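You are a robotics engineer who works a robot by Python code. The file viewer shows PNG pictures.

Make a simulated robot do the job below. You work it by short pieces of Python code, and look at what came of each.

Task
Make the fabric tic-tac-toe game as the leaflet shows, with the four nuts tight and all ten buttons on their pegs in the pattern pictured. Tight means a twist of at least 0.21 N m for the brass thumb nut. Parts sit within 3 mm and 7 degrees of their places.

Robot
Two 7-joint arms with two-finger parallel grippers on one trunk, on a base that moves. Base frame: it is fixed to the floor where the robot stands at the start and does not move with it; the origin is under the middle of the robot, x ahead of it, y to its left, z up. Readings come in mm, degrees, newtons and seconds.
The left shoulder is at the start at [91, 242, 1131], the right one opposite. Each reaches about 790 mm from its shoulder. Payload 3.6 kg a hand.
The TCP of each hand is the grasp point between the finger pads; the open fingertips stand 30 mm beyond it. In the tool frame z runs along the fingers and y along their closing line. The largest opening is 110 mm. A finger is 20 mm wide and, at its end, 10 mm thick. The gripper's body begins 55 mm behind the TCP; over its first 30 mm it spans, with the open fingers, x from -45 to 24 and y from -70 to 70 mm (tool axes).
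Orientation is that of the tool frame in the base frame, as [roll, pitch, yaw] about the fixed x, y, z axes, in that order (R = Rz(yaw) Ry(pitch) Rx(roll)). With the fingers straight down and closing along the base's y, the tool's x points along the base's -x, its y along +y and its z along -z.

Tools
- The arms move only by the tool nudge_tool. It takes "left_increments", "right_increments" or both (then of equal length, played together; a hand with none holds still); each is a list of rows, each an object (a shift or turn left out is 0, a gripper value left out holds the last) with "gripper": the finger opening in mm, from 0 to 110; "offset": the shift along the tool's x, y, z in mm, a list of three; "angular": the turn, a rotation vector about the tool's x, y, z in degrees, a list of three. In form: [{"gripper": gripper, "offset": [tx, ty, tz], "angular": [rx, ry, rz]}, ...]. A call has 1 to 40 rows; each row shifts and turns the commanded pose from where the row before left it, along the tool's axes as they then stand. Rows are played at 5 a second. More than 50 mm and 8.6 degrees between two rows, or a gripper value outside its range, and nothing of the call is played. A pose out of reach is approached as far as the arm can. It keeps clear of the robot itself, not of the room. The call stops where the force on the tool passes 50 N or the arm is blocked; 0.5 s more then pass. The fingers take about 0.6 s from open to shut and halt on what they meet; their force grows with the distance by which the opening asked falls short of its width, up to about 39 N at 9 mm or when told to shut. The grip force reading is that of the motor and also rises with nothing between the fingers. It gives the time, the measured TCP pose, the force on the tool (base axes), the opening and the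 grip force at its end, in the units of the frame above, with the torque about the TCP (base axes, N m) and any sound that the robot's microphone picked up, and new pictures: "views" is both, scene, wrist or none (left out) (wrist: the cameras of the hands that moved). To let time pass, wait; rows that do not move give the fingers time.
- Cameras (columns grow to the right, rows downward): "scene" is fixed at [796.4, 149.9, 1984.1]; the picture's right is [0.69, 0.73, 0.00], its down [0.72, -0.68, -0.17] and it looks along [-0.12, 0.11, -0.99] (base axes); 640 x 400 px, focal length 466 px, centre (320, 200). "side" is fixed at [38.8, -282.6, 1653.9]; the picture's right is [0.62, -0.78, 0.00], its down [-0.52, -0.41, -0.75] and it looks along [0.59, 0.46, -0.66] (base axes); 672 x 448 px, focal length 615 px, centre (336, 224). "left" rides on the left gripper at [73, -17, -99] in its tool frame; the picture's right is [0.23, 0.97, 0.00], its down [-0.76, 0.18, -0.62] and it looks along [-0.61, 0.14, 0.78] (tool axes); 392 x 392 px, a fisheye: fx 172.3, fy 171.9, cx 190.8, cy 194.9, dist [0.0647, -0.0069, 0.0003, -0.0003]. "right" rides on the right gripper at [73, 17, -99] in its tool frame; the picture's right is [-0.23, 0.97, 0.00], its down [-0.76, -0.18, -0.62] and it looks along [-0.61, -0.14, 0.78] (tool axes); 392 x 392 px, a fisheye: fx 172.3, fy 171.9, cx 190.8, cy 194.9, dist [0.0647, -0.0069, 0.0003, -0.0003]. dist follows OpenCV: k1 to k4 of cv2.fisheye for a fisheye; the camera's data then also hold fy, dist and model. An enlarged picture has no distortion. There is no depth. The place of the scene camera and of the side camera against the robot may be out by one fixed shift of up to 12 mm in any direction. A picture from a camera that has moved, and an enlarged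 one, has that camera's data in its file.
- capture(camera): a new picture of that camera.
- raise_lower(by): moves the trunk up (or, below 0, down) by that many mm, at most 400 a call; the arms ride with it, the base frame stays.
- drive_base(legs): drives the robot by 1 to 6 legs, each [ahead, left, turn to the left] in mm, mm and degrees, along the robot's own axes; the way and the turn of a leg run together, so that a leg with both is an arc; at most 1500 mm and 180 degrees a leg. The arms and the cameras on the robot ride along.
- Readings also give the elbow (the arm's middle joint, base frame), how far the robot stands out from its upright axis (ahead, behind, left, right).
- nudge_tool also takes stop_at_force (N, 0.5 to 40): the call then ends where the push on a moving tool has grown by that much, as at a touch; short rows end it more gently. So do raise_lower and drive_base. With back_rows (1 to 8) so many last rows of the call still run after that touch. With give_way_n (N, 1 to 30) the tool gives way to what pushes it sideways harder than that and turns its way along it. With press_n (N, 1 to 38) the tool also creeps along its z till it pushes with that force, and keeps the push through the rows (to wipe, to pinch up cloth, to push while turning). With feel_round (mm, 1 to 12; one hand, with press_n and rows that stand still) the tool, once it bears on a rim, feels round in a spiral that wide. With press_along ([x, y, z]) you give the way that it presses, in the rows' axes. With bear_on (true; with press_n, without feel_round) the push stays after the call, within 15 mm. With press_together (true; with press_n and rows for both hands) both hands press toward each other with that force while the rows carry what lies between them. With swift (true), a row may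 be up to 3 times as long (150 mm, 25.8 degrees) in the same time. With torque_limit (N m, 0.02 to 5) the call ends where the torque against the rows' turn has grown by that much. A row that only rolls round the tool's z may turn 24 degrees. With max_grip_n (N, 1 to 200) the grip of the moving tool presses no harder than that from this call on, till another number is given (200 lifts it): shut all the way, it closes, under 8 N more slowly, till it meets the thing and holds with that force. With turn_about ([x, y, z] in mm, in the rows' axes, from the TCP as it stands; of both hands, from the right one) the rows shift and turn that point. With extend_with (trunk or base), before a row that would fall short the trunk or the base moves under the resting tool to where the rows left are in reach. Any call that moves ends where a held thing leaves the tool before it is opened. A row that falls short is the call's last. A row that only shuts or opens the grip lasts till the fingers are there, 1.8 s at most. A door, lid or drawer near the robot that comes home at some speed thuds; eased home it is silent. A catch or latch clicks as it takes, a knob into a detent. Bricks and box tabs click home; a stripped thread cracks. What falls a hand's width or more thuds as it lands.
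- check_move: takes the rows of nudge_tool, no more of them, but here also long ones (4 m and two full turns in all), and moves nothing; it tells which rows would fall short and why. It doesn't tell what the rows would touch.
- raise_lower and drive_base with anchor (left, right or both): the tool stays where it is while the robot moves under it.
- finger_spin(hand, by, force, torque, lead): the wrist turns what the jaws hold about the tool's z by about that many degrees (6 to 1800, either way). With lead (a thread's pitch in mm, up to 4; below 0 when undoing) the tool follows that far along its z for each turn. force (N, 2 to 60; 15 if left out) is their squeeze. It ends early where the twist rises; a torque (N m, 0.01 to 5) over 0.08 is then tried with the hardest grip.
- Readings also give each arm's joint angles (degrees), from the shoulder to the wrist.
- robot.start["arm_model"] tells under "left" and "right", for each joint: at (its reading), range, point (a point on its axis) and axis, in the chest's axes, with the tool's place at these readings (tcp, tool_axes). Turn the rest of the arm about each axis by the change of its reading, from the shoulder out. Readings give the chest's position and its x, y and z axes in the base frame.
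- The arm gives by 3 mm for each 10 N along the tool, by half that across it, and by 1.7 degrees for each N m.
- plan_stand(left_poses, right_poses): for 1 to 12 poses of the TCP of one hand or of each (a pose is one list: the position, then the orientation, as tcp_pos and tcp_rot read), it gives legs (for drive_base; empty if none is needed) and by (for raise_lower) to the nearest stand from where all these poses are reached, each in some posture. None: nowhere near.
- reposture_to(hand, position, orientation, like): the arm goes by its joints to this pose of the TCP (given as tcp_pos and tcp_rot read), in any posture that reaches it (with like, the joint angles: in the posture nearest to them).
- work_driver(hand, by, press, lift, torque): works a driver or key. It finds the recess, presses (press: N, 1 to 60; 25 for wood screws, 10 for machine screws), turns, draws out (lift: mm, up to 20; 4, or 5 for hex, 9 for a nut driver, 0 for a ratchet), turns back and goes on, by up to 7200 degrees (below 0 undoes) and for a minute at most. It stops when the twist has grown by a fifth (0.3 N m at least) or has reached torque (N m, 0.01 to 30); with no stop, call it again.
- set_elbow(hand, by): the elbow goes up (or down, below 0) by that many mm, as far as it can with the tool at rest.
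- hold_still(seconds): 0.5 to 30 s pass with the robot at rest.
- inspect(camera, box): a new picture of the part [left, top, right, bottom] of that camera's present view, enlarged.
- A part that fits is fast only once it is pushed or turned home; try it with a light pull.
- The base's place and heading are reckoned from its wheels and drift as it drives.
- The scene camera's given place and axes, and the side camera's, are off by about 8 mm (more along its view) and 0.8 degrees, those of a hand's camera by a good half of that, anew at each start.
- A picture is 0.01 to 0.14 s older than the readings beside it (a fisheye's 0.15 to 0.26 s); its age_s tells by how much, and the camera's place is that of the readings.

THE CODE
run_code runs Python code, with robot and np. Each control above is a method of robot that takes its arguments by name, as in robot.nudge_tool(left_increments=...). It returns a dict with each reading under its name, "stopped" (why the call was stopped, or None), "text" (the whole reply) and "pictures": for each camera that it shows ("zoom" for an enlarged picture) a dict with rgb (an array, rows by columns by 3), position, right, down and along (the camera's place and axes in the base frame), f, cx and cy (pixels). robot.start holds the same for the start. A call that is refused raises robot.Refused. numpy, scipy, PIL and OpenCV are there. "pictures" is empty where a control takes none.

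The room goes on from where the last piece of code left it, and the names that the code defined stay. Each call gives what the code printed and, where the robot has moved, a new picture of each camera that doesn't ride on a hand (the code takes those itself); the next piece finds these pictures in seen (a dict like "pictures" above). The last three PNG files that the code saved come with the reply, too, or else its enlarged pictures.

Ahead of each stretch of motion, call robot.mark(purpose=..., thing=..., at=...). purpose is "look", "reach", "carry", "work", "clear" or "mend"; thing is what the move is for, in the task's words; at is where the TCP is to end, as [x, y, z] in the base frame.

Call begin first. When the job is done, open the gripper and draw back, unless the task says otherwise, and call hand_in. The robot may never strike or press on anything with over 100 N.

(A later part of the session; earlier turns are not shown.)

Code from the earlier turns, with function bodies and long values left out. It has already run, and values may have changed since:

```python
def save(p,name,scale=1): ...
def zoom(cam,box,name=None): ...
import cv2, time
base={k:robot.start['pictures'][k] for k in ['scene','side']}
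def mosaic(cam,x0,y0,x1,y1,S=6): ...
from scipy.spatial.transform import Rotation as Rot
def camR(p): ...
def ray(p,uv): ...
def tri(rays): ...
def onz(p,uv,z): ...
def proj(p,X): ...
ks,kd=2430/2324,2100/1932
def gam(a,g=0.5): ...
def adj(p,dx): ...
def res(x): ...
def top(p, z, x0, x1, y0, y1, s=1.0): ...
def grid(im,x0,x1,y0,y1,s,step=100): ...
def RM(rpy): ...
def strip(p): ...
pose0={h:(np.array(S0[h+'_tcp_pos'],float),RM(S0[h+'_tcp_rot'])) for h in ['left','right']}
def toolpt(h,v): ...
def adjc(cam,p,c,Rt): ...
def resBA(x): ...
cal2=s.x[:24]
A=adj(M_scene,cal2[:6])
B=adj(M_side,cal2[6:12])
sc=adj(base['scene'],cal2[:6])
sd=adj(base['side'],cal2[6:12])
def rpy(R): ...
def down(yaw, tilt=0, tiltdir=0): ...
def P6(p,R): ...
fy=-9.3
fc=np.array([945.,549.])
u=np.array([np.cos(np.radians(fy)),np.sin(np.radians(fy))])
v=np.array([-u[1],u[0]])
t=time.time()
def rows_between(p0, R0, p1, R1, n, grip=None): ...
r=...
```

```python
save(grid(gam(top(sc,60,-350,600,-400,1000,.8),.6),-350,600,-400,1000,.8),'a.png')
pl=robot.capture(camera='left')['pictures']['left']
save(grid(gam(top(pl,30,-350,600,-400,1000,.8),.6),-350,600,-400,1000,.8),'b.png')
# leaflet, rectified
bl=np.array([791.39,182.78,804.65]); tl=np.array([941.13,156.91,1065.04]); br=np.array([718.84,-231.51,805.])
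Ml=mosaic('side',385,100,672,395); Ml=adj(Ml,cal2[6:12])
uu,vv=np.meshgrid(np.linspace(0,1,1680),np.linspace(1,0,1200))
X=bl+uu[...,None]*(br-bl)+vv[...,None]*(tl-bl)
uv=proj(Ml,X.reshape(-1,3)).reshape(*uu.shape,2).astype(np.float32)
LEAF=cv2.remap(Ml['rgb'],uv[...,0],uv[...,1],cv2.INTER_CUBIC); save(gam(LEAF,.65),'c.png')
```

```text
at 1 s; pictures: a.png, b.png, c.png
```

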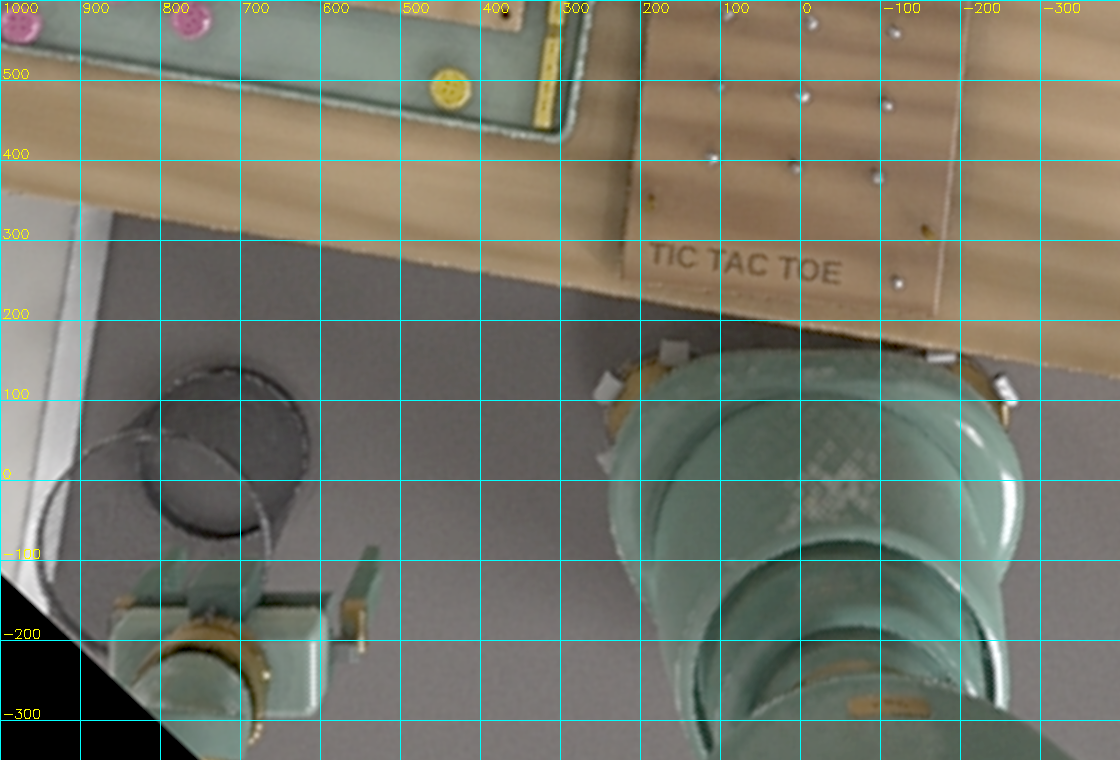

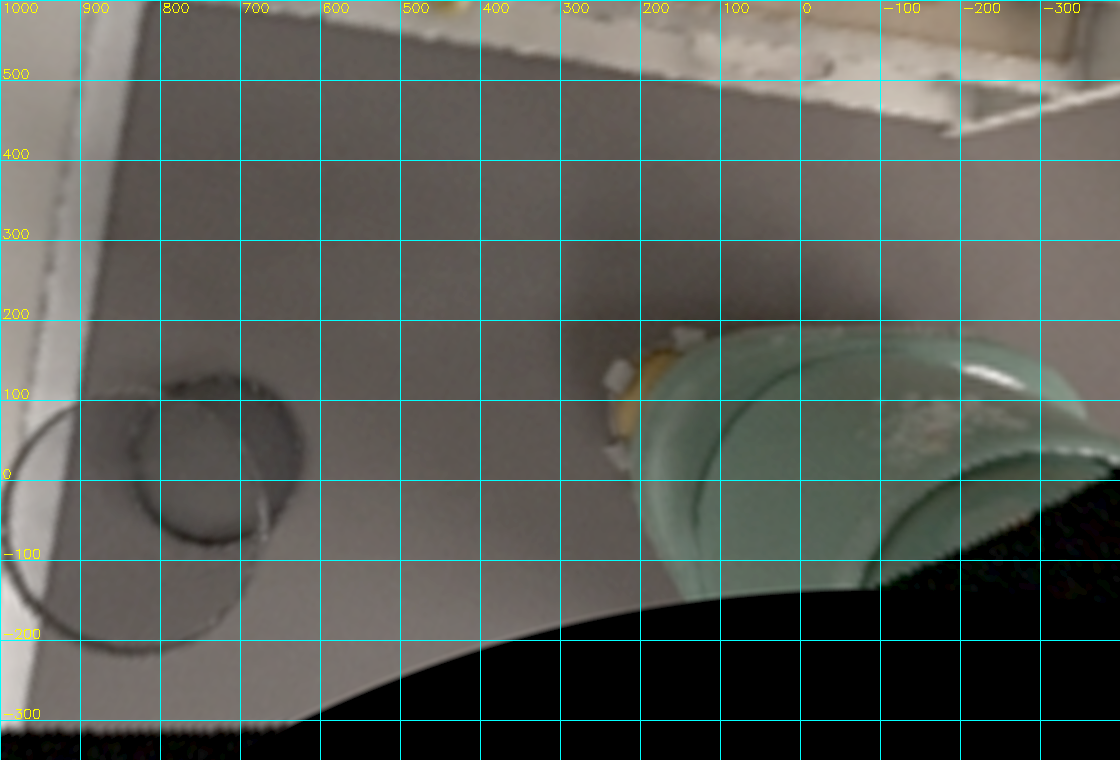

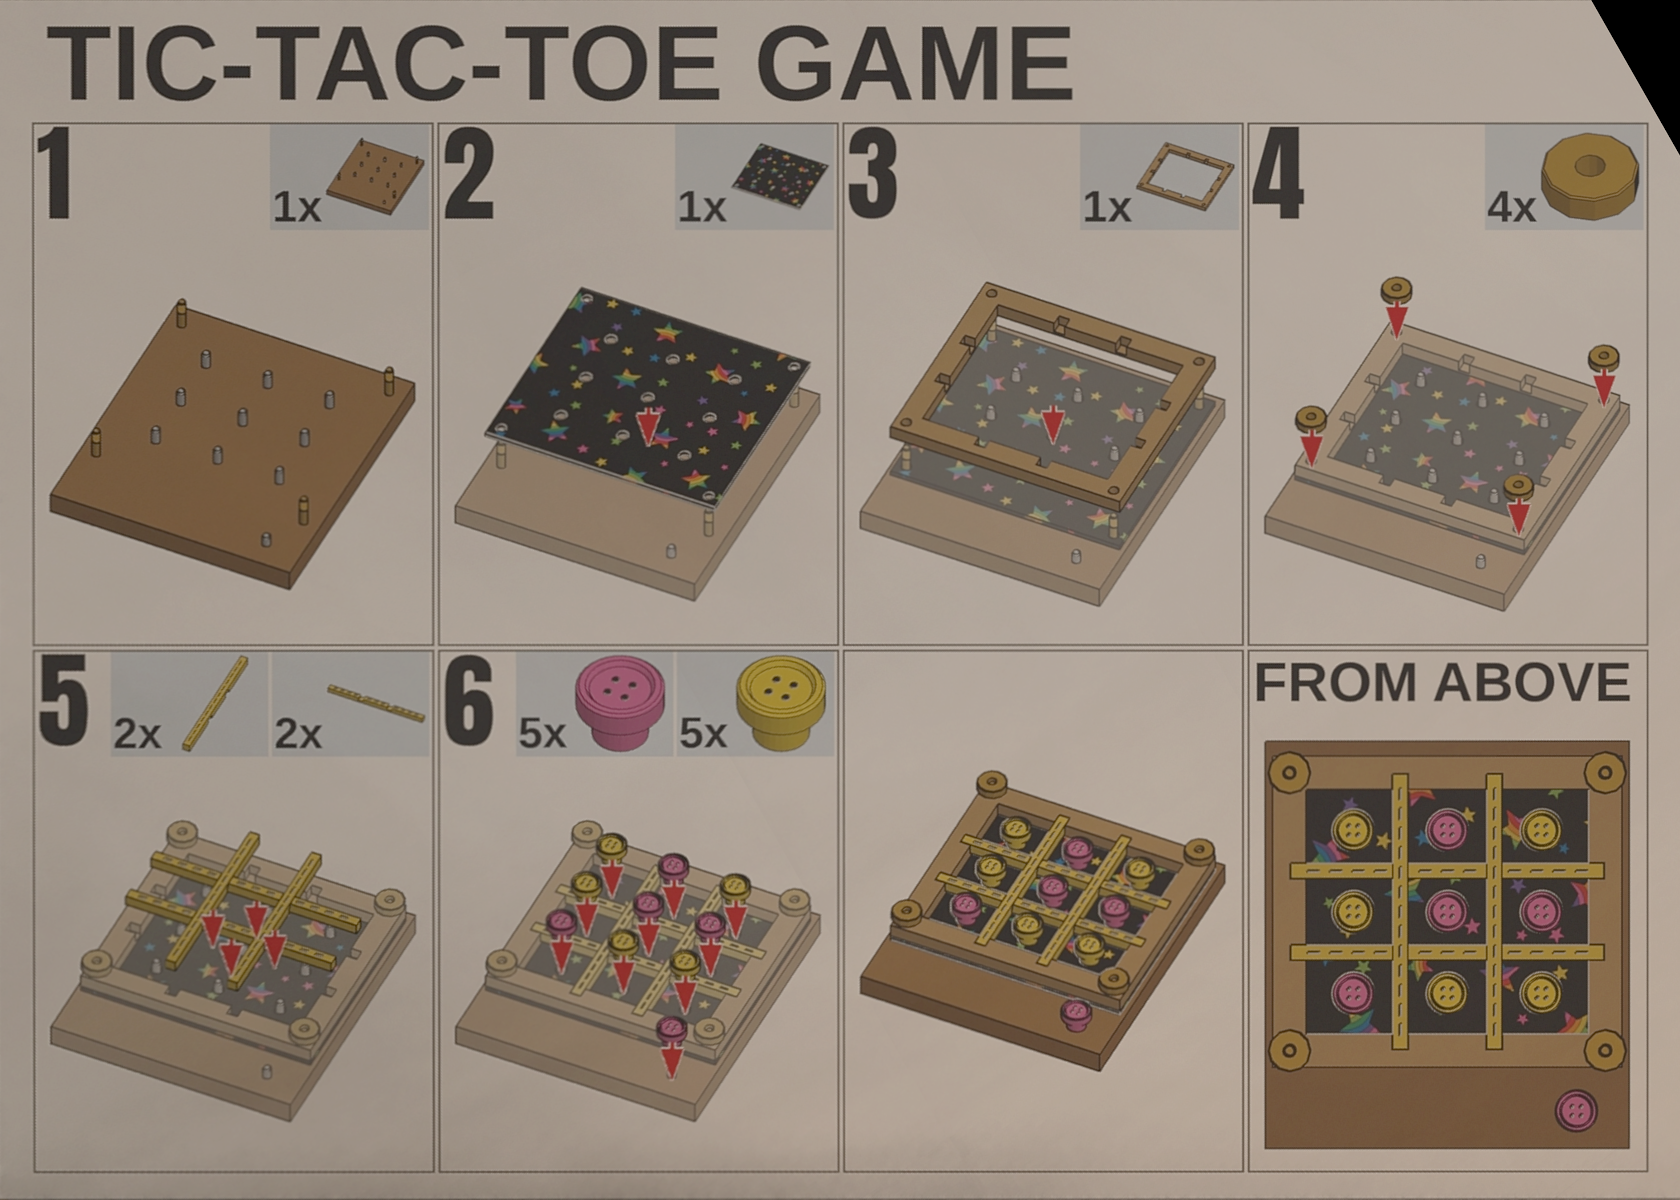

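```python
from scipy.spatial.transform import Slerp
ST={}
def upd(r):
    for k,v in r.items():
        if k not in('pictures','text'): ST[k]=v
    return r
upd(robot.start)
def pose(h): return np.array(ST[h+'_tcp_pos'],float),RM(ST[h+'_tcp_rot'])
def show(r,hs=('left','right')):
    print('t',r['t'],'stopped:',r['stopped'])
    for h in hs:
        if h+'_tcp_pos' in r: print(h,r[h+'_tcp_pos'],r[h+'_tcp_rot'],'F',r[h+'_contact_force'],r.get(h+'_mean force',''),'T',r[h+'_wrist_torque'],'w',r[h+'_gripper_width'],'g',r[h+'_grasp_force'],'\n   q',r[h+'_joint angles'],'elbow',r[h+'_elbow'])
    known=('t:','left_','right_','trunk travel','robot x','stands out','chest')
    ex=[l for l in r['text'].split('\n') if not l.startswith(known)]
    if ex: print('  >>',' | '.join(ex))
# arm model
AM=robot.start['arm_model']
def fk(h,q):
    m=AM[h]; R=np.eye(3); t=np.zeros(3); pts=[]; axs=[]
    for i in range(7):
        a=np.array(m['axis'][i]); a=a/np.linalg.norm(a); p=np.array(m['point'][i])
        pts.append(R@p+t); axs.append(R@a)
        Ri=Rot.from_rotvec(a*np.radians(q[i]-m['at'][i])).as_matrix()
        t=R@(p-Ri@p)+t; R=R@Ri
    return R@np.array(m['tcp'])+t,R@np.array(m['tool_axes']).T,np.array(pts),np.array(axs)
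def chest(): return np.array(ST['chest position'],float),np.array(ST['chest axes'],float).T
c,Rc=chest()
for h in AM:
    p,R,pts,_=fk(h,ST[h+'_joint angles']); print(h,c+Rc@p,rpy(Rc@R),c+Rc@pts[3])
robot.mark(purpose='reach',thing='fabric',at=[349,405,904])
r=upd(robot.raise_lower(by=-150)); print(r['text'])
```

```text
left [ 349.26  406.65 1054.33] [ 179.97   -0.06 -179.94] [ 124.63  553.92 1136.88]
right [ 531.32 -372.56 1093.92] [179.98   0.04 179.95] [ 276.91 -483.8  1201.4 ]
t: 3.4
left_tcp_pos: [349.4, 405.7, 904.7]
left_tcp_rot: [-179.9, 0.0, 180.0]
left_contact_force: [-0.2, 0.3, 0.0]
left_wrist_torque: [0.02, 0.0, 0.03]
left_gripper_width: 110.1
left_grasp_force: 0.0
left_joint angles: [53.1, 131.6, -25.1, 136.1, 149.4, -87.6, 46.6]
left_elbow: [77.8, 482.0, 1160.6]
right_tcp_pos: [529.9, -373.6, 944.6]
right_tcp_rot: [-179.9, 0.1, 180.0]
right_contact_force: [0.0, 0.0, 0.2]
right_wrist_torque: [-0.03, -0.01, -0.02]
right_gripper_width: 109.7
right_grasp_force: 0.1
right_joint angles: [125.6, 65.6, -77.5, 101.2, -139.5, 147.8, 158.2]
right_elbow: [303.6, -511.8, 1021.4]
trunk travel left (down, up): [-98.0, 665.0]
robot x, y, heading: [1.6, -0.3, 0.2]
stands out: [582.0, 270.0, 559.0, 583.0]
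chest position: [137.9, -0.0, 984.8]
chest axes: [[0.9244, 0.0, -0.3814], [0.0, 1.0, -0.0001], [0.3814, 0.0001, 0.9244]]
at 3 s; pictures: scene, side
```

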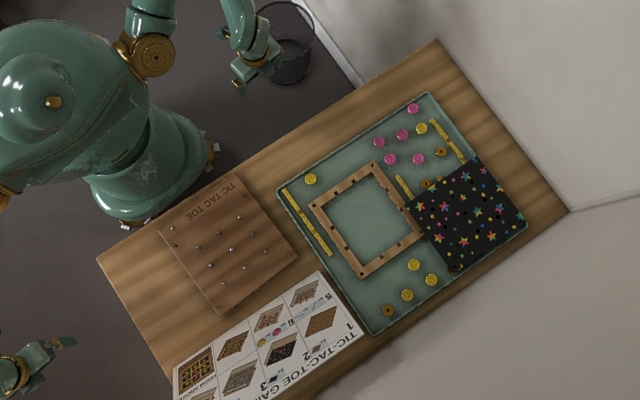

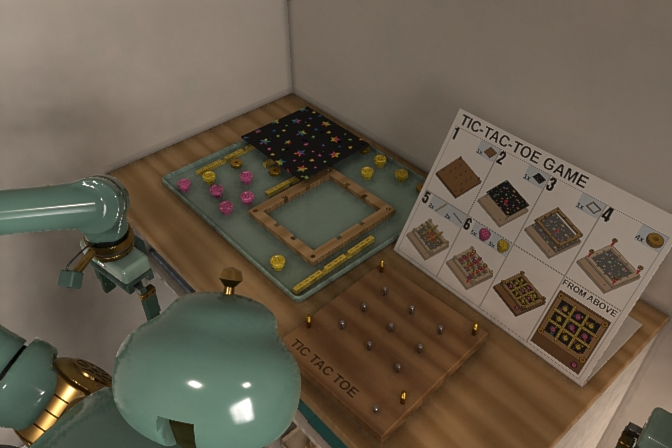

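```python
def dense(p0,R0,g0,wps):
    """wps: dicts p,R,g (optional), v (mm a row on the way there), r (corner radius at that point)"""
    P=[np.array(p0,float)];Rs=[R0];G=[g0];V=[];Rad=[0]
    for w in wps:
        P.append(np.array(w.get('p',P[-1]),float));Rs.append(w.get('R',Rs[-1]));G.append(w.get('g',G[-1]));V.append(w.get('v',44));Rad.append(w.get('r',35))
    P=np.array(P); n=len(wps); N=120
    s=np.linspace(0,n,n*N+1); L=np.linalg.norm(np.diff(P,axis=0),axis=1)
    pos=np.array([np.interp(s,np.arange(n+1),P[:,k]) for k in range(3)]).T
    for i in range(1,n):
        if Rad[i]<=0 or L[i-1]<1e-6 or L[i]<1e-6: continue
        a=min(Rad[i]/L[i-1],.5 if i>1 else .7); b=min(Rad[i]/L[i],.5 if i<n-1 else .7)
        Pa=P[i]+(P[i-1]-P[i])*a; Pb=P[i]+(P[i+1]-P[i])*b
        m=(s>=i-a)&(s<=i+b); t=np.where(s[m]<i,.5*(s[m]-(i-a))/a,.5+.5*(s[m]-i)/b)[:,None]
        pos[m]=(1-t)**2*Pa+2*t*(1-t)*P[i]+t**2*Pb
    rot=Slerp(np.arange(n+1),Rot.from_matrix(np.array(Rs)))(s)
    g=np.interp(s,np.arange(n+1),[np.nan if x is None else x for x in G])
    v=np.array(V,float)[np.minimum((s[:-1]+1e-9).astype(int),n-1)]
    return pos,rot,g,v
def plan(paths,acc=14,wmax=7.6,minrows=1):
    """paths: hand -> (p0,R0,g0,wps), the same number of waypoints"""
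    D={h:dense(*a) for h,a in paths.items()}
    ds=None
    for h,(pos,rot,g,v) in D.items():
        d=np.linalg.norm(np.diff(pos,axis=0),axis=1); a=np.degrees((rot[:-1].inv()*rot[1:]).magnitude())
        e=np.maximum(np.maximum(d,a*44/wmax),1e-6); lim=np.minimum(44,v*e/np.maximum(d,1e-9))
        ds=e if ds is None else np.maximum(ds,e); vl=lim if h==list(D)[0] else np.minimum(vl,lim)
    u=np.r_[3,np.minimum(vl[:-1],vl[1:]),2.]
    for i in range(len(ds)): u[i+1]=min(u[i+1],np.sqrt(u[i]**2+2*acc*ds[i]))
    for i in range(len(ds)-1,-1,-1): u[i]=min(u[i],np.sqrt(u[i+1]**2+2*acc*ds[i]))
    T=np.r_[0,np.cumsum(2*ds/(u[:-1]+u[1:]))]; n=max(int(np.ceil(T[-1])),minrows)
    idx=np.interp(np.linspace(0,T[-1],n+1),T,np.arange(len(T))); out={}
    for h,(pos,rot,g,v) in D.items():
        ii=np.arange(len(T)); pp=np.array([np.interp(idx,ii,pos[:,k]) for k in range(3)]).T
        RR=Slerp(ii,rot)(np.clip(idx,0,ii[-1])).as_matrix(); gg=np.interp(idx,ii,g); rows=[]
        for i in range(n):
            row={'offset':[round(float(a),3) for a in RR[i].T@(pp[i+1]-pp[i])],'angular':[round(float(a),4) for a in np.degrees(Rot.from_matrix(RR[i].T@RR[i+1]).as_rotvec())]}
            if np.isfinite(gg[i+1]) and np.nanmax(np.abs(g-g[0]))>.01: row['gripper']=round(float(np.clip(gg[i+1],0,110)),2)
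            rows.append(row)
        out[h]=rows
    return out
GC={'left':110.,'right':110.}
def mk(left=None,right=None,**kw):
    return plan({h:(*pose(h),GC[h],w) for h,w in (('left',left),('right',right)) if w is not None},**kw)
def chk(rows):
    t=robot.check_move(**{h+'_increments':v for h,v in rows.items()})['text']; print(len(list(rows.values())[0]),'rows:',t); return t.startswith('every row')
def run(rows,quiet=False,**kw):
    r=upd(robot.nudge_tool(**{h+'_increments':v for h,v in rows.items()},**kw))
    for h,v in rows.items():
        for row in v:
            if 'gripper' in row: GC[h]=row['gripper']
    if not quiet: show(r,tuple(rows))
    return r
def U(yaw): a=np.radians(yaw); return np.array([np.cos(a),np.sin(a),0]),np.array([-np.sin(a),np.cos(a),0])
Zv=np.array([0,0,1.])
PHI,WF=14.,56.
def fabgrip(c,yaw,half,zc,gap=0):
    # poses that put each outer pad on the fabric's lower edge (height zc), 6 mm from the fingertip
    u,v=U(yaw); out={}
    for h,sg in (('left',1),('right',-1)):
        R=down(yaw,PHI,yaw-90*sg); e=np.array([c[0],c[1],zc])+sg*(half+gap)*v
        out[h]=(e-R@np.array([0,sg*WF/2,24]),R)
    return out
FG=fabgrip((945,549),-9.3,116,829,6); print(FG['left'][0],FG['right'][0],rpy(FG['left'][1]))
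DRV=np.array([252.,389,0]); off=np.array([0,0,75.])-DRV
rows=mk(left=[dict(p=FG['left'][0]+off,R=FG['left'][1],g=WF)],right=[dict(p=FG['right'][0]+off,R=FG['right'][1],g=WF)])
chk(rows); print(FG['left'][0]+off,FG['right'][0]+off)
```

```text
[961.26 648.32 859.06] [928.74 449.68 859.06] [-166.     0.   170.7]
14 rows: left hand would fall short: row 13, 14 (row 13: joint 2 at its end (1 is at the shoulder); short by 18.0 mm and 1.0 degrees; another posture of the arm reaches the last pose; with extend_with the robot looks for a place from which the rows are in reach)
right hand would fall short: row 8, 9, 10, 11, 12, 13 (row 8: joint 5, 7 at its end (1 is at the shoulder); short by 30.0 mm and 1.0 degrees; another posture of the arm reaches the last pose; with extend_with the robot looks for a place from which the rows are in reach)
[709.26 259.32 934.06] [676.74  60.68 934.06]
at 3 s; pictures: scene, side
```

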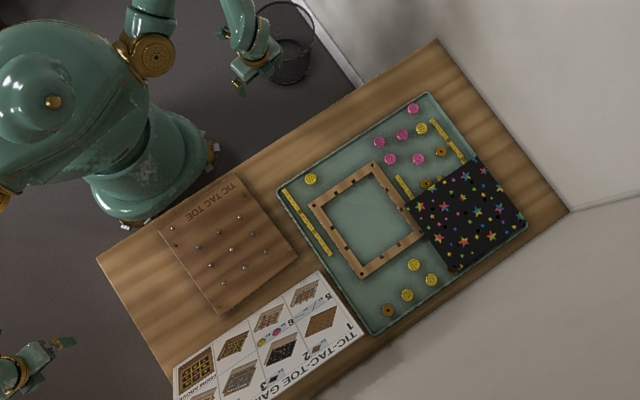

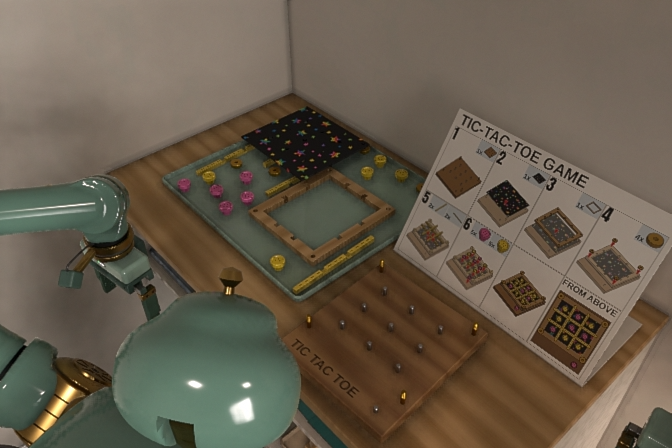

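```python
def rv(a,th): return Rot.from_rotvec(a*th).as_matrix()
def sp1(k,p,q):
    p=p-k*(k@p); q=q-k*(k@q); return np.arctan2(k@np.cross(p,q),p@q)
def sp2(k1,k2,p,q):
    # rot(k1,t1) rot(k2,t2) p = q
    c=k1@k2; al=(c*(k2@p)-k1@q)/(c*c-1); be=(c*(k1@q)-k2@p)/(c*c-1); x=np.cross(k1,k2)
    g2=(p@p-al*al-be*be-2*al*be*c)/(x@x)
    if g2<0: return []
    return [(sp1(k1,z,q),sp1(k2,p,z)) for z in (al*k1+be*k2+s*np.sqrt(g2)*x for s in (1,-1))]
def sph(ax,R):
    out=[]
    for t1,t2 in sp2(ax[0],ax[1],ax[2],R@ax[2]):
        Rr=(rv(ax[0],t1)@rv(ax[1],t2)).T@R; w=np.cross(ax[2],ax[1]); out.append((t1,t2,sp1(ax[2],w,Rr@w)))
    return out
GEO={}
for h in AM:
    m=AM[h]; q0=np.zeros(7); tcp,Rt,pts,axs=fk(h,q0)
    GEO[h]=dict(S=pts[1],E=pts[3],W=pts[5],ax=axs,Rt=Rt,wl=Rt.T@(pts[5]-tcp),rng=np.array(m['range']))
    print(h,pts[1],pts[3],pts[5],GEO[h]['wl']); print(axs)
def ik(h,p,R,ch,sws=np.arange(-30,91,5)):
    """all solutions by elbow swivel (0 = straight out to the side, 90 = up)"""
    g=GEO[h]; c,Rc=ch; pl=Rc.T@(p-c); Rl=Rc.T@R; W=pl+Rl@g['wl']; d=W-g['S']; D=np.linalg.norm(d); k=g['ax'][3]
    qs=np.radians(np.linspace(0,150,151)); 
    if 'tab' not in g: g['tab']=np.array([np.linalg.norm(g['E']+rv(k,t)@(g['W']-g['E'])-g['S']) for t in qs])
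    i0=np.argmax(g['tab'])
    if D>g['tab'][i0] or D<g['tab'][-1]: return []
    q4=np.interp(-D,-g['tab'][i0:],qs[i0:]); w0=g['E']+rv(k,q4)@(g['W']-g['E'])-g['S']; e0=g['E']-g['S']
    n0=w0/np.linalg.norm(w0); b0=e0-n0*(n0@e0); b0/=np.linalg.norm(b0); F0=np.c_[n0,b0,np.cross(n0,b0)]
    n=d/D; up=Rc.T@Zv; up=up-n*(n@up); up/=np.linalg.norm(up); side=np.cross(up,n)*(1 if h=='left' else -1); out=[]
    for sw in sws:
        b=side*np.cos(np.radians(sw))+up*np.sin(np.radians(sw)); Rs=np.c_[n,b,np.cross(n,b)]@F0.T
        for a in sph(g['ax'][:3],Rs):
            for w in sph(g['ax'][4:],(Rs@rv(k,q4)).T@Rl@g['Rt'].T):
                q=np.degrees(np.r_[a,q4,w]); mid=g['rng'].mean(1); q=(q-mid+180)%360-180+mid
                mg=np.minimum(q-g['rng'][:,0],g['rng'][:,1]-q)
                out.append((sw,q,mg.min(),int(mg.argmin())+1,c+Rc@(g['S']+Rs@e0)))
    return out
def listik(h,p,R,ch,sws=range(-30,91,15)):
    for sw,q,m,j,e in ik(h,p,R,ch,sws):
        if m>0: print('  sw',sw,np.round(q),'margin',round(m),'j',j,'elbow',np.round(e))
ch=chest()
for h in AM:
    print(h,'now',ST[h+'_joint angles']); print(h,'grasp'); listik(h,FG[h][0]-DRV,FG[h][1],ch)
```

```text
left [ 19.4 241.7   0.2] [  48.71  241.75 -311.72] [  19.72  241.61 -599.69] [  -0.     -0.05 -190.  ]
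[[ 0.   -1.    0.  ]
 [ 1.    0.    0.  ]
 [-0.   -0.    1.  ]
 [-0.   -1.   -0.  ]
 [-0.   -0.    1.  ]
 [-0.   -0.87  0.5 ]
 [-0.   -0.    1.  ]]
right [  19.4 -241.7    0.2] [  48.73 -241.87 -311.81] [  19.74 -241.92 -599.88] [   0.01   -0.07 -189.98]
[[ 0.   -1.    0.  ]
 [-1.    0.   -0.  ]
 [ 0.   -0.   -1.  ]
 [-0.   -1.    0.  ]
 [ 0.   -0.   -1.  ]
 [ 0.   -0.87 -0.5 ]
 [ 0.   -0.   -1.  ]]
left now [53.1, 131.6, -25.1, 136.1, 149.4, -87.6, 46.6]
left grasp
  sw -30 [ 106.   27.  -57.   50.  130. -135.   63.] margin 29 j 6 elbow [445. 362. 962.]
  sw -30 [ 106.   27.  -57.   50. -151.  135.  142.] margin 13 j 5 elbow [445. 362. 962.]
  sw -15 [ 112.   30.  -74.   50.  137. -124.   56.] margin 27 j 5 elbow [441. 371. 986.]
  sw -15 [ 112.   30.  -74.   50. -130.  124.  150.] margin 22 j 7 elbow [441. 371. 986.]
  sw 0 [ 119.   30.  -91.   50.  144. -114.   49.] margin 20 j 5 elbow [ 438.  374. 1012.]
  sw 0 [ 119.   30.  -91.   50. -111.  114.  154.] margin 18 j 7 elbow [ 438.  374. 1012.]
  sw 15 [ 126.   29. -108.   50.  154. -106.   42.] margin 10 j 5 elbow [ 435.  371. 1038.]
  sw 15 [ 126.   29. -108.   50.  -93.  106.  156.] margin 16 j 7 elbow [ 435.  371. 1038.]
  sw 30 [ 133.   27. -125.   50.  -76.   99.  155.] margin 17 j 7 elbow [ 433.  360. 1062.]
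  sw 45 [ 138.   23. -140.   50.  -59.   93.  152.] margin 7 j 3 elbow [ 433.  344. 1083.]
right now [125.6, 65.6, -77.5, 101.2, -139.5, 147.8, 158.2]
right grasp
  sw -30 [ 108.   -8.  -60.   44.  112. -118.   98.] margin 15 j 2 elbow [ 461. -172.  969.]
  sw -30 [ 108.   -8.  -60.   44. -148.  118. -161.] margin 11 j 7 elbow [ 461. -172.  969.]
  sw -15 [ 113.   -6.  -74.   44.  121. -109.   95.] margin 17 j 2 elbow [ 463. -181.  990.]
  sw -15 [ 113.   -6.  -74.   44. -129.  109. -156.] margin 16 j 7 elbow [ 463. -181.  990.]
  sw 0 [ 118.   -5.  -87.   44.  131. -101.   90.] margin 18 j 2 elbow [ 462. -185. 1012.]
  sw 0 [ 118.   -5.  -87.   44. -112.  101. -152.] margin 18 j 2 elbow [ 462. -185. 1012.]
  sw 15 [ 124.   -6. -101.   44.  142.  -94.   85.] margin 17 j 2 elbow [ 459. -183. 1034.]
  sw 15 [ 124.   -6. -101.   44.  -94.   94. -151.] margin 17 j 2 elbow [ 459. -183. 1034.]
  sw 30 [ 129.   -7. -114.   44.  154.  -87.   80.] margin 10 j 5 elbow [ 453. -176. 1055.]
  sw 30 [ 129.   -7. -114.   44.  -77.   87. -151.] margin 16 j 2 elbow [ 453. -176. 1055.]
  sw 45 [ 134.  -10. -127.   44.  -60.   82. -154.] margin 13 j 2 elbow [ 445. -165. 1072.]
  sw 60 [ 138.  -14. -140.   44.  -43.   79. -158.] margin 7 j 3 elbow [ 435. -150. 1086.]
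at 3 s; pictures: none, as the robot has not moved
```

```python
def fabgrip(c,yaw,half,zc,gap=0):
    u,v=U(yaw); out={}
    for h,sg in (('left',1),('right',-1)):
        R=down(yaw+(0 if h=='left' else 180),PHI,yaw-90*sg); e=np.array([c[0],c[1],zc])+sg*(half+gap)*v
        out[h]=(e-R@np.array([0,WF/2,24]),R)
    return out
FG=fabgrip((945,549),-9.3,116,829,6)
def simjoint(h,q1,n=10):
    q0=np.array(ST[h+'_joint angles']); c,Rc=chest()
    for s in np.linspace(0,1,n+1):
        p,R,pts,_=fk(h,q0+(np.array(q1)-q0)*s); p=c+Rc@p; R=Rc@R
        print(round(s,1),np.round(p),'z-axis',R[:,2],'elbow',np.round(c+Rc@pts[3]))
for h in AM: print(h); listik(h,FG[h][0]+off,FG[h][1],ch)
qL=[s[1] for s in ik('left',FG['left'][0]+off,FG['left'][1],ch,[0]) if s[2]>0 and s[1][5]<0][0]
simjoint('left',qL)
p0,R0=pose('right')
for ym in (-95,85):
    rows=mk(right=[dict(p=(p0+FG['right'][0]+off)/2,R=down(ym,PHI/2,80),g=80),dict(p=FG['right'][0]+off,R=FG['right'][1],g=WF)]); chk(rows)
```

```text
left
  sw -30 [ 116.   24.  -59.   42.  141. -146.   69.] margin 18 j 6 elbow [ 450.  344. 1013.]
  sw -30 [ 116.   24.  -59.   42. -157.  146.  132.] margin 7 j 5 elbow [ 450.  344. 1013.]
  sw -15 [ 121.   26.  -75.   42.  146. -135.   61.] margin 18 j 5 elbow [ 445.  351. 1031.]
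  sw -15 [ 121.   26.  -75.   42. -135.  135.  140.] margin 29 j 6 elbow [ 445.  351. 1031.]
  sw 0 [ 127.   26.  -92.   42.  154. -126.   54.] margin 10 j 5 elbow [ 439.  353. 1051.]
  sw 0 [ 127.   26.  -92.   42. -115.  126.  145.] margin 27 j 7 elbow [ 439.  353. 1051.]
  sw 15 [ 133.   25. -108.   42.  163. -118.   47.] margin 1 j 5 elbow [ 435.  350. 1071.]
  sw 15 [ 133.   25. -108.   42.  -97.  118.  147.] margin 25 j 7 elbow [ 435.  350. 1071.]
  sw 30 [ 138.   23. -124.   42.  -80.  112.  147.] margin 23 j 3 elbow [ 431.  341. 1089.]
  sw 45 [ 142.   20. -140.   42.  -64.  108.  145.] margin 7 j 3 elbow [ 429.  328. 1105.]
right
  sw -30 [ 118.  -13.  -56.   34.  118. -125.  -81.] margin 10 j 2 elbow [ 452. -150. 1022.]
  sw -30 [ 118.  -13.  -56.   34. -150.  125.   11.] margin 10 j 2 elbow [ 452. -150. 1022.]
  sw -15 [ 122.  -11.  -70.   34.  128. -119.  -85.] margin 12 j 2 elbow [ 452. -157. 1036.]
  sw -15 [ 122.  -11.  -70.   34. -132.  119.   15.] margin 12 j 2 elbow [ 452. -157. 1036.]
  sw 0 [ 126.  -10.  -84.   34.  139. -112.  -88.] margin 13 j 2 elbow [ 450. -161. 1051.]
  sw 0 [ 126.  -10.  -84.   34. -114.  112.   18.] margin 13 j 2 elbow [ 450. -161. 1051.]
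  sw 15 [ 130.  -10.  -97.   34.  150. -106.  -93.] margin 13 j 2 elbow [ 445. -160. 1066.]
  sw 15 [130. -10. -97.  34. -97. 106.  20.] margin 13 j 2 elbow [ 445. -160. 1066.]
  sw 30 [ 134.  -11. -111.   34.  162. -101.  -98.] margin 2 j 5 elbow [ 440. -157. 1080.]
  sw 30 [ 134.  -11. -111.   34.  -80.  101.   20.] margin 12 j 2 elbow [ 440. -157. 1080.]
  sw 45 [ 138.  -13. -125.   34.  -63.   97.   18.] margin 10 j 2 elbow [ 433. -150. 1091.]
  sw 60 [ 141.  -15. -138.   34.  -47.   94.   15.] margin 8 j 2 elbow [ 426. -140. 1101.]
0.0 [349. 405. 906.] z-axis [ 0. -0. -1.] elbow [  78.  483. 1161.]
0.1 [383. 428. 904.] z-axis [ 0.09 -0.16 -0.98] elbow [  84.  517. 1109.]
0.2 [418. 444. 894.] z-axis [ 0.14 -0.29 -0.95] elbow [ 106.  540. 1059.]
0.3 [457. 451. 877.] z-axis [ 0.15 -0.41 -0.9 ] elbow [ 141.  553. 1014.]
0.4 [499. 444. 861.] z-axis [ 0.14 -0.5  -0.86] elbow [187. 553. 980.]
0.5 [543. 425. 848.] z-axis [ 0.09 -0.55 -0.83] elbow [240. 543. 960.]
0.6 [586. 397. 843.] z-axis [ 0.04 -0.57 -0.82] elbow [294. 522. 954.]
0.7 [626. 363. 847.] z-axis [-0.02 -0.54 -0.84] elbow [345. 491. 962.]
0.8 [661. 326. 864.] z-axis [-0.06 -0.48 -0.88] elbow [389. 451. 983.]
0.9 [689. 291. 892.] z-axis [-0.07 -0.37 -0.92] elbow [ 421.  405. 1014.]
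1.0 [709. 259. 934.] z-axis [-0.04 -0.24 -0.97] elbow [ 439.  353. 1051.]
28 rows: right hand would fall short: row 5, 6, 7, 8, 9, 10, 11, 12, 13, 14, 15, 16, 17, 18, 19, 20, 21, 22, 23, 24, 25, 26, 27 (row 5: joint 6, 7 at its end (1 is at the shoulder); short by 15.0 mm and 6.0 degrees; another posture of the arm reaches the last pose; with extend_with the robot looks for a place from which the rows are in reach)
26 rows: every row is in reach
at 3 s; pictures: scene, side
```

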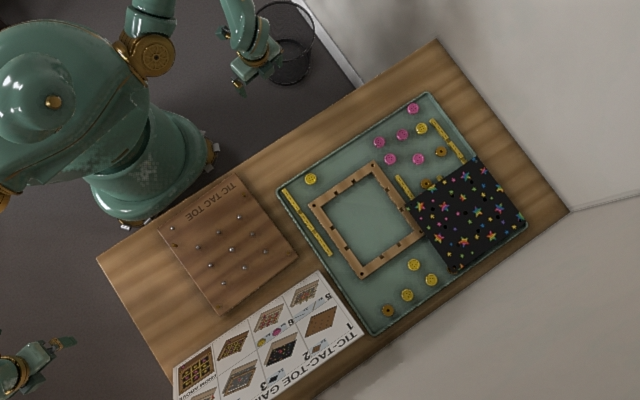

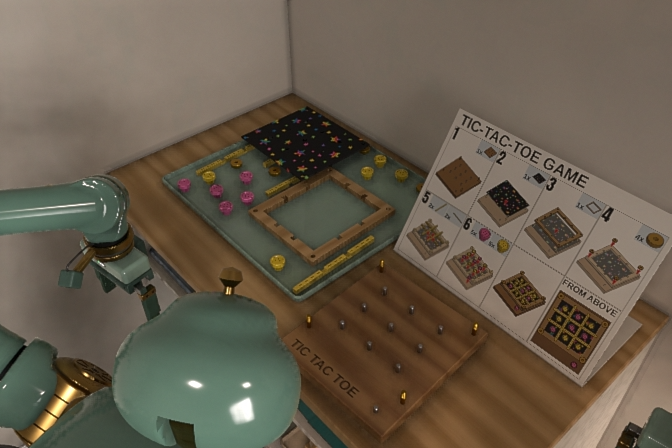

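```python
pL,RL=FG['left'][0]+off,FG['left'][1]
for mid in [(520,330,940),(520,420,930),(520,500,930),(450,560,930),(500,300,900),(480,220,930),(520,350,1000),(600,420,940)]:
    rows=mk(left=[dict(p=mid,R=down(-4,PHI/2,-99),g=80,r=120),dict(p=pL,R=RL,g=WF)],minrows=26); print(mid,end=' '); chk(rows)
print('now'); listik('left',*pose('left'),ch,range(-60,91,10))
```

```text
(520, 330, 940) 26 rows: left hand would fall short: row 23, 24, 25 (row 23: joint 2 at its end (1 is at the shoulder); short by 10.0 mm and 0.0 degrees; another posture of the arm reaches the last pose; with extend_with the robot looks for a place from which the rows are in reach)
(520, 420, 930) 26 rows: left hand would fall short: row 23, 24, 25 (row 23: joint 2 at its end (1 is at the shoulder); short by 10.0 mm and 0.0 degrees; another posture of the arm reaches the last pose; with extend_with the robot looks for a place from which the rows are in reach)
(520, 500, 930) 26 rows: left hand would fall short: row 23, 24, 25 (row 23: joint 2 at its end (1 is at the shoulder); short by 11.0 mm and 0.0 degrees; another posture of the arm reaches the last pose; with extend_with the robot looks for a place from which the rows are in reach)
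(450, 560, 930) 26 rows: left hand would fall short: row 23, 24, 25 (row 23: joint 2 at its end (1 is at the shoulder); short by 6.0 mm and 0.0 degrees; another posture of the arm reaches the last pose; with extend_with the robot looks for a place from which the rows are in reach)
(500, 300, 900) 26 rows: left hand would fall short: row 23, 24, 25 (row 23: joint 2 at its end (1 is at the shoulder); short by 8.0 mm and 0.0 degrees; another posture of the arm reaches the last pose; with extend_with the robot looks for a place from which the rows are in reach)
(480, 220, 930) 26 rows: left hand would fall short: row 23, 24, 25 (row 23: joint 2 at its end (1 is at the shoulder); short by 9.0 mm and 1.0 degrees; another posture of the arm reaches the last pose; with extend_with the robot looks for a place from which the rows are in reach)
(520, 350, 1000) 26 rows: left hand would fall short: row 23, 24, 25 (row 23: joint 2 at its end (1 is at the shoulder); short by 12.0 mm and 0.0 degrees; another posture of the arm reaches the last pose; with extend_with the robot looks for a place from which the rows are in reach)
(600, 420, 940) 26 rows: left hand would fall short: row 22, 23, 24, 25 (row 22: joint 2 at its end (1 is at the shoulder); short by 3.0 mm and 0.0 degrees; another posture of the arm reaches the last pose; with extend_with the robot looks for a place from which the rows are in reach)
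now
  sw -20 [ -34.   81.   88.  136. -135.  154.  156.] margin 8 j 4 elbow [138. 554. 964.]
  sw -20 [ 146.   99.  -92.  136. -135.  154.  156.] margin 8 j 4 elbow [138. 554. 964.]
  sw -10 [ 100.  102.  -51.  136.  162. -135.   88.] margin 2 j 5 elbow [ 116.  551. 1005.]
  sw -10 [ 100.  102.  -51.  136. -118.  134.  168.] margin 4 j 7 elbow [ 116.  551. 1005.]
  sw 0 [  78.  109.  -34.  136.  155. -120.   75.] margin 8 j 4 elbow [  98.  542. 1047.]
  sw 10 [  66.  117.  -28.  136.  151. -107.   64.] margin 8 j 4 elbow [  86.  526. 1089.]
  sw 20 [ 58. 125. -26. 136. 149. -96.  54.] margin 8 j 4 elbow [  80.  505. 1130.]
  sw 30 [ 52. 133. -25. 136. 149. -86.  45.] margin 8 j 4 elbow [  79.  479. 1168.]
  sw 40 [ 47. 141. -26. 136. 151. -76.  35.] margin 6 j 2 elbow [  84.  448. 1202.]
at 3 s; pictures: scene, side
```

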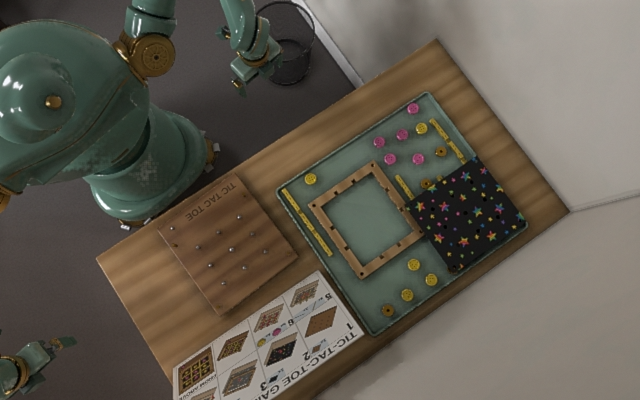

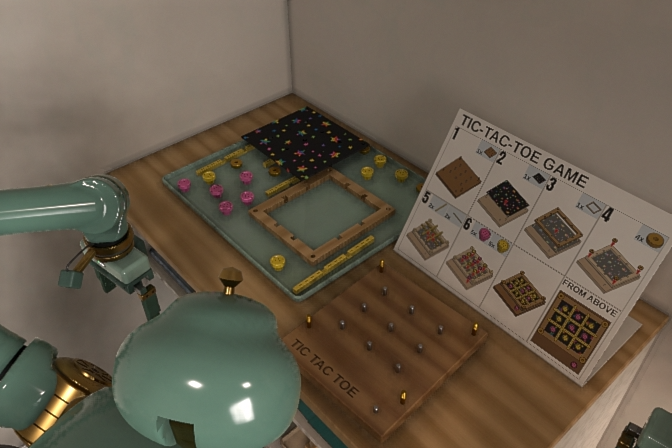

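```python
def simj(h,q1,n=20):
    q0=np.array(ST[h+'_joint angles']); c,Rc=chest(); out=[]
    for s in np.linspace(0,1,n+1):
        p,R,pts,_=fk(h,q0+(np.array(q1)-q0)*s); out.append(np.r_[c+Rc@p,c+Rc@pts[3]])
    return np.array(out)
for tgt in [(480,360,930),(520,340,935),(560,320,935),(600,300,935),(520,340,960),(600,300,960)]:
    for sw,q,m,j,e in ik('left',np.array(tgt,float),down(-6,10,-99),ch,[0,10,20]):
        if m>3 and q[5]<0 and q[1]<90:
            o=simj('left',q); i=o[:,2].argmin(); print(tgt,sw,np.round(q),round(m),'lowest',np.round(o[i,:3]),'elbow y max',o[:,4].max().round())
```

```text
(480, 360, 930) 0 [ 162.   73. -122.  111.  157. -119.   71.] 7 lowest [402. 387. 871.] elbow y max 555.0
(520, 340, 935) 0 [ 147.   67. -107.  104.  156. -120.   73.] 8 lowest [422. 392. 874.] elbow y max 555.0
(520, 340, 935) 10 [ 163.   63. -128.  104.  156. -109.   63.] 7 lowest [430. 371. 865.] elbow y max 555.0
(560, 320, 935) 0 [ 139.   59.  -99.   95.  155. -120.   73.] 9 lowest [456. 388. 873.] elbow y max 555.0
(560, 320, 935) 10 [ 152.   57. -117.   95.  155. -110.   64.] 9 lowest [449. 378. 864.] elbow y max 555.0
(560, 320, 935) 20 [ 162.   53. -133.   95.  158. -101.   56.] 6 lowest [454. 355. 857.] elbow y max 555.0
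(600, 300, 935) 0 [ 134.   52.  -95.   85.  153. -121.   72.] 11 lowest [481. 390. 869.] elbow y max 555.0
(600, 300, 935) 10 [ 144.   50. -111.   85.  155. -112.   64.] 9 lowest [485. 373. 861.] elbow y max 555.0
(600, 300, 935) 20 [ 153.   47. -125.   85.  158. -103.   56.] 6 lowest [488. 350. 853.] elbow y max 555.0
(520, 340, 960) 0 [ 151.   65. -108.  101.  161. -123.   74.] 3 lowest [413. 398. 882.] elbow y max 555.0
(520, 340, 960) 10 [ 166.   61. -128.  101.  161. -113.   65.] 3 lowest [421. 380. 873.] elbow y max 555.0
(600, 300, 960) 0 [ 137.   50.  -96.   83.  157. -125.   74.] 7 lowest [468. 399. 877.] elbow y max 555.0
(600, 300, 960) 10 [ 147.   49. -111.   83.  159. -116.   65.] 5 lowest [472. 384. 868.] elbow y max 555.0
at 3 s; pictures: none, as the robot has not moved
```

```python
robot.mark(purpose='reach',thing='fabric',at=[float(a) for a in pL])
Rm=down(-6,10,-99)
r=upd(robot.reposture_to(hand='left',position=[560,320,935],orientation=[float(a) for a in rpy(Rm)],like=[139,59,-99,95,155,-120,73])); show(r)
p0,R0=pose('right')
rows=mk(left=[dict(p=(pose('left')[0]+pL)/2,R=down(-8,12,-99),g=80),dict(p=pL,R=RL,g=WF)],right=[dict(p=(p0+FG['right'][0]+off)/2,R=down(85,PHI/2,80),g=80),dict(p=FG['right'][0]+off,R=FG['right'][1],g=WF)])
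if chk(rows): r=run(rows,views='wrist'); save(np.hstack([r['pictures']['left']['rgb'],r['pictures']['right']['rgb']]),'a.png',2)
```

```text
t 7.0 stopped: None
left [560.6, 319.9, 935.1] [-170.1, -0.6, 174.1] F [0.7, 0.1, -0.1]  T [0.01, -0.01, 0.0] w 110.1 g 0.1 
   q [138.3, 59.4, -98.5, 95.3, 154.9, -121.1, 73.7] elbow [322.7, 496.0, 1054.1]
right [530.7, -372.8, 943.6] [-179.9, 0.0, 180.0] F [-0.5, -0.7, 0.2]  T [0.01, 0.01, -0.01] w 109.7 g 0.1 
   q [125.1, 65.6, -77.0, 101.2, -140.0, 148.2, 158.0] elbow [303.7, -514.5, 1016.6]
26 rows: every row is in reach
t 12.9 stopped: None
left [707.2, 259.3, 935.9] [-165.8, -0.2, 170.5] F [-1.2, 0.6, -0.3]  T [-0.01, -0.01, 0.02] w 56.1 g 0.0 
   q [127.5, 27.0, -91.3, 43.2, 154.4, -126.7, 55.2] elbow [438.7, 360.5, 1049.7]
right [675.5, 60.4, 934.7] [-166.1, 0.0, -9.7] F [0.2, 0.1, 0.1]  T [0.01, 0.0, 0.0] w 57.2 g 0.1 
   q [126.5, -8.8, -84.3, 35.6, -113.3, 111.8, 19.9] elbow [450.2, -166.5, 1050.7]
  >> left joints allow a turn about the tool's z of: [250.0, -120.0] | right joints allow a turn about the tool's z of: [160.0, -190.0]
at 13 s; pictures: scene, side, a.png
```

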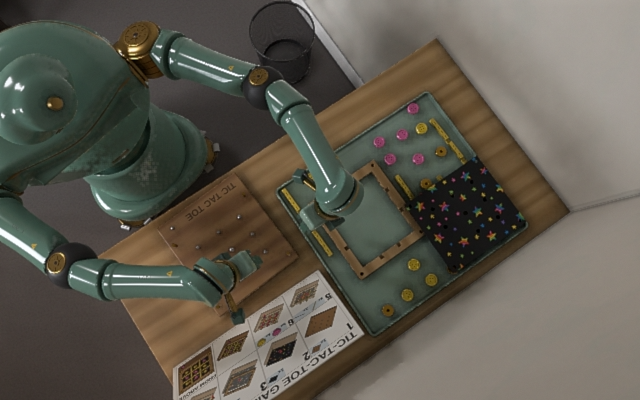

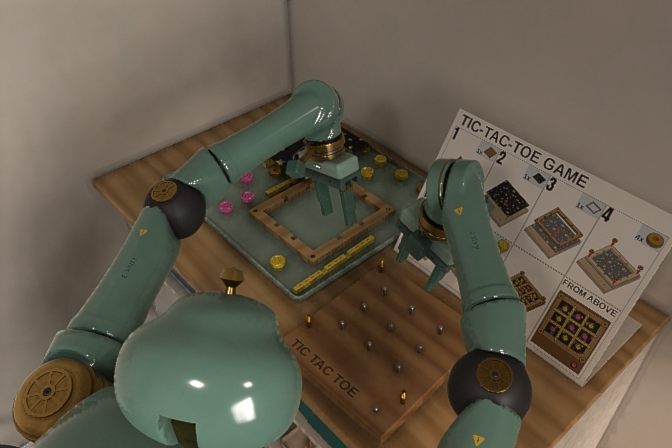

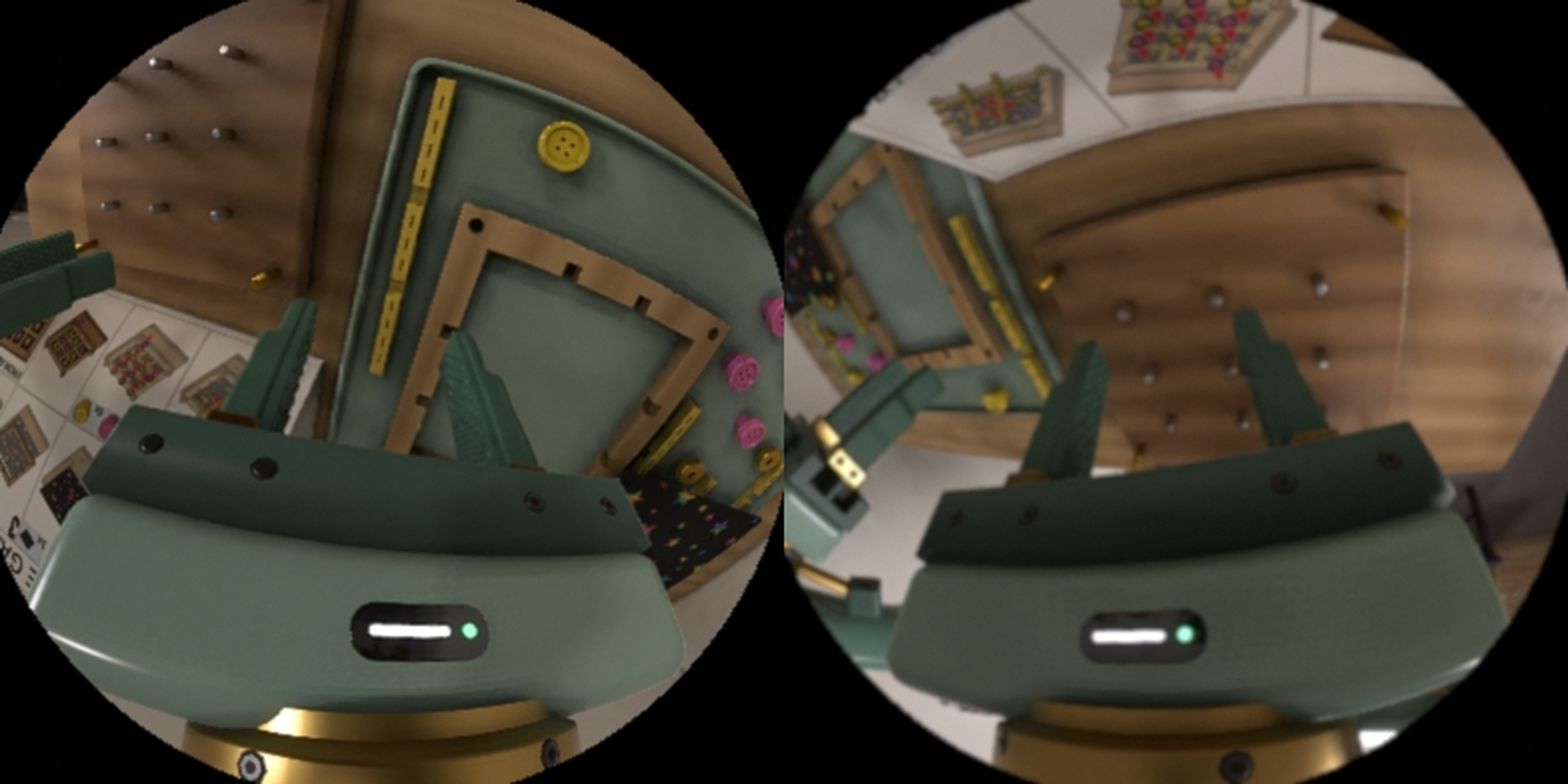

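```python
CAL=cal2.copy()
def camnow(cam):
    if cam in base: return strip(base[cam]),None
    p=robot.capture(camera=cam)['pictures'][cam]; return p,pose(cam)[1]
def fixcam(cam,p,Rt=None): 
    if cam in ('left','right') and Rt is None: Rt=pose(cam)[1]
    return adjc(cam,p,CAL,Rt)
SIZE={'scene':(640,400),'side':(672,448),'left':(392,392),'right':(392,392)}
_full={}
def look(cam,X,half=25):
    key=(cam,ST['t'])
    if key not in _full: _full[key]=camnow(cam)[0]
    p=fixcam(cam,_full[key]); X=np.array(X,float); d=X-p['position']; d/=np.linalg.norm(d)
    a=np.cross(d,p['down']); a/=np.linalg.norm(a); b=np.cross(d,a)
    uv=proj(p,[X+half*(i*a+j*b) for i in(-1,1) for j in (-1,1)]); W,H=SIZE[cam]
    lo=uv.min(0); hi=uv.max(0); c=(lo+hi)/2; s=np.maximum((hi-lo)/2,6)
    box=[int(max(0,c[0]-s[0])),int(max(0,c[1]-s[1])),int(min(W,c[0]+s[0]+1)),int(min(H,c[1]+s[1]+1))]
    z=robot.inspect(camera=cam,box=box)['pictures']['zoom']; z['cam']=cam; z['Rt']=pose(cam)[1] if cam in('left','right') else None
    return z
def fx(z): return adjc(z['cam'],z,CAL,z['Rt'])
def drawpts(im,uv,col=(255,0,0),r=2,sc=1):
    for a in np.atleast_2d(uv): cv2.circle(im,(int(round(a[0]*sc*16-8)),int(round(a[1]*sc*16-8))),r*16,col,1,cv2.LINE_AA,4)
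    return im
def drawline(im,uv,col=(255,0,0),sc=1,closed=False):
    cv2.polylines(im,[np.round(np.array(uv)*sc*16-8).astype(np.int32)],closed,col,1,cv2.LINE_AA,4); return im
def fingerbox(h):
    p,R=pose(h); w=ST[h+'_gripper_width']/2; out=[]
    for s in (1,-1):
        out.append([p+R@np.array(v) for v in [(10,s*w,30),(-10,s*w,30),(-10,s*(w+10),30),(10,s*(w+10),30),(10,s*w,30),(10,s*w,0),(-10,s*w,0),(-10,s*w,30)]])
    return out
def up(a,sc): return cv2.resize(a,None,fx=sc,fy=sc,interpolation=cv2.INTER_CUBIC)
def tile(ims,n):
    H=max(i.shape[0] for i in ims); W=max(i.shape[1] for i in ims); out=np.zeros((H*((len(ims)+n-1)//n),W*n,3),np.uint8)
    for k,i in enumerate(ims): out[(k//n)*H:(k//n)*H+i.shape[0],(k%n)*W:(k%n)*W+i.shape[1]]=i
    return out
ims=[];FZ={}
for cam,h in [('side','left'),('side','right'),('left','left'),('right','right'),('left','right'),('right','left')]:
    p,R=pose(h); z=look(cam,p+R@[0,0,15],48); FZ[cam,h]=z; s=1.0 if cam=='side' else 1.7; im=up(gam(z['rgb'],.6),s)
    for b in fingerbox(h): drawline(im,proj(fx(z),np.array(b)),sc=s)
    ims.append(im)
save(tile(ims[:2],2),'a.png',1.3); save(tile(ims[2:4],2),'b.png',1.2); save(tile(ims[4:],2),'c.png',1.2)
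```

```text
at 13 s; pictures: a.png, b.png, c.png
```

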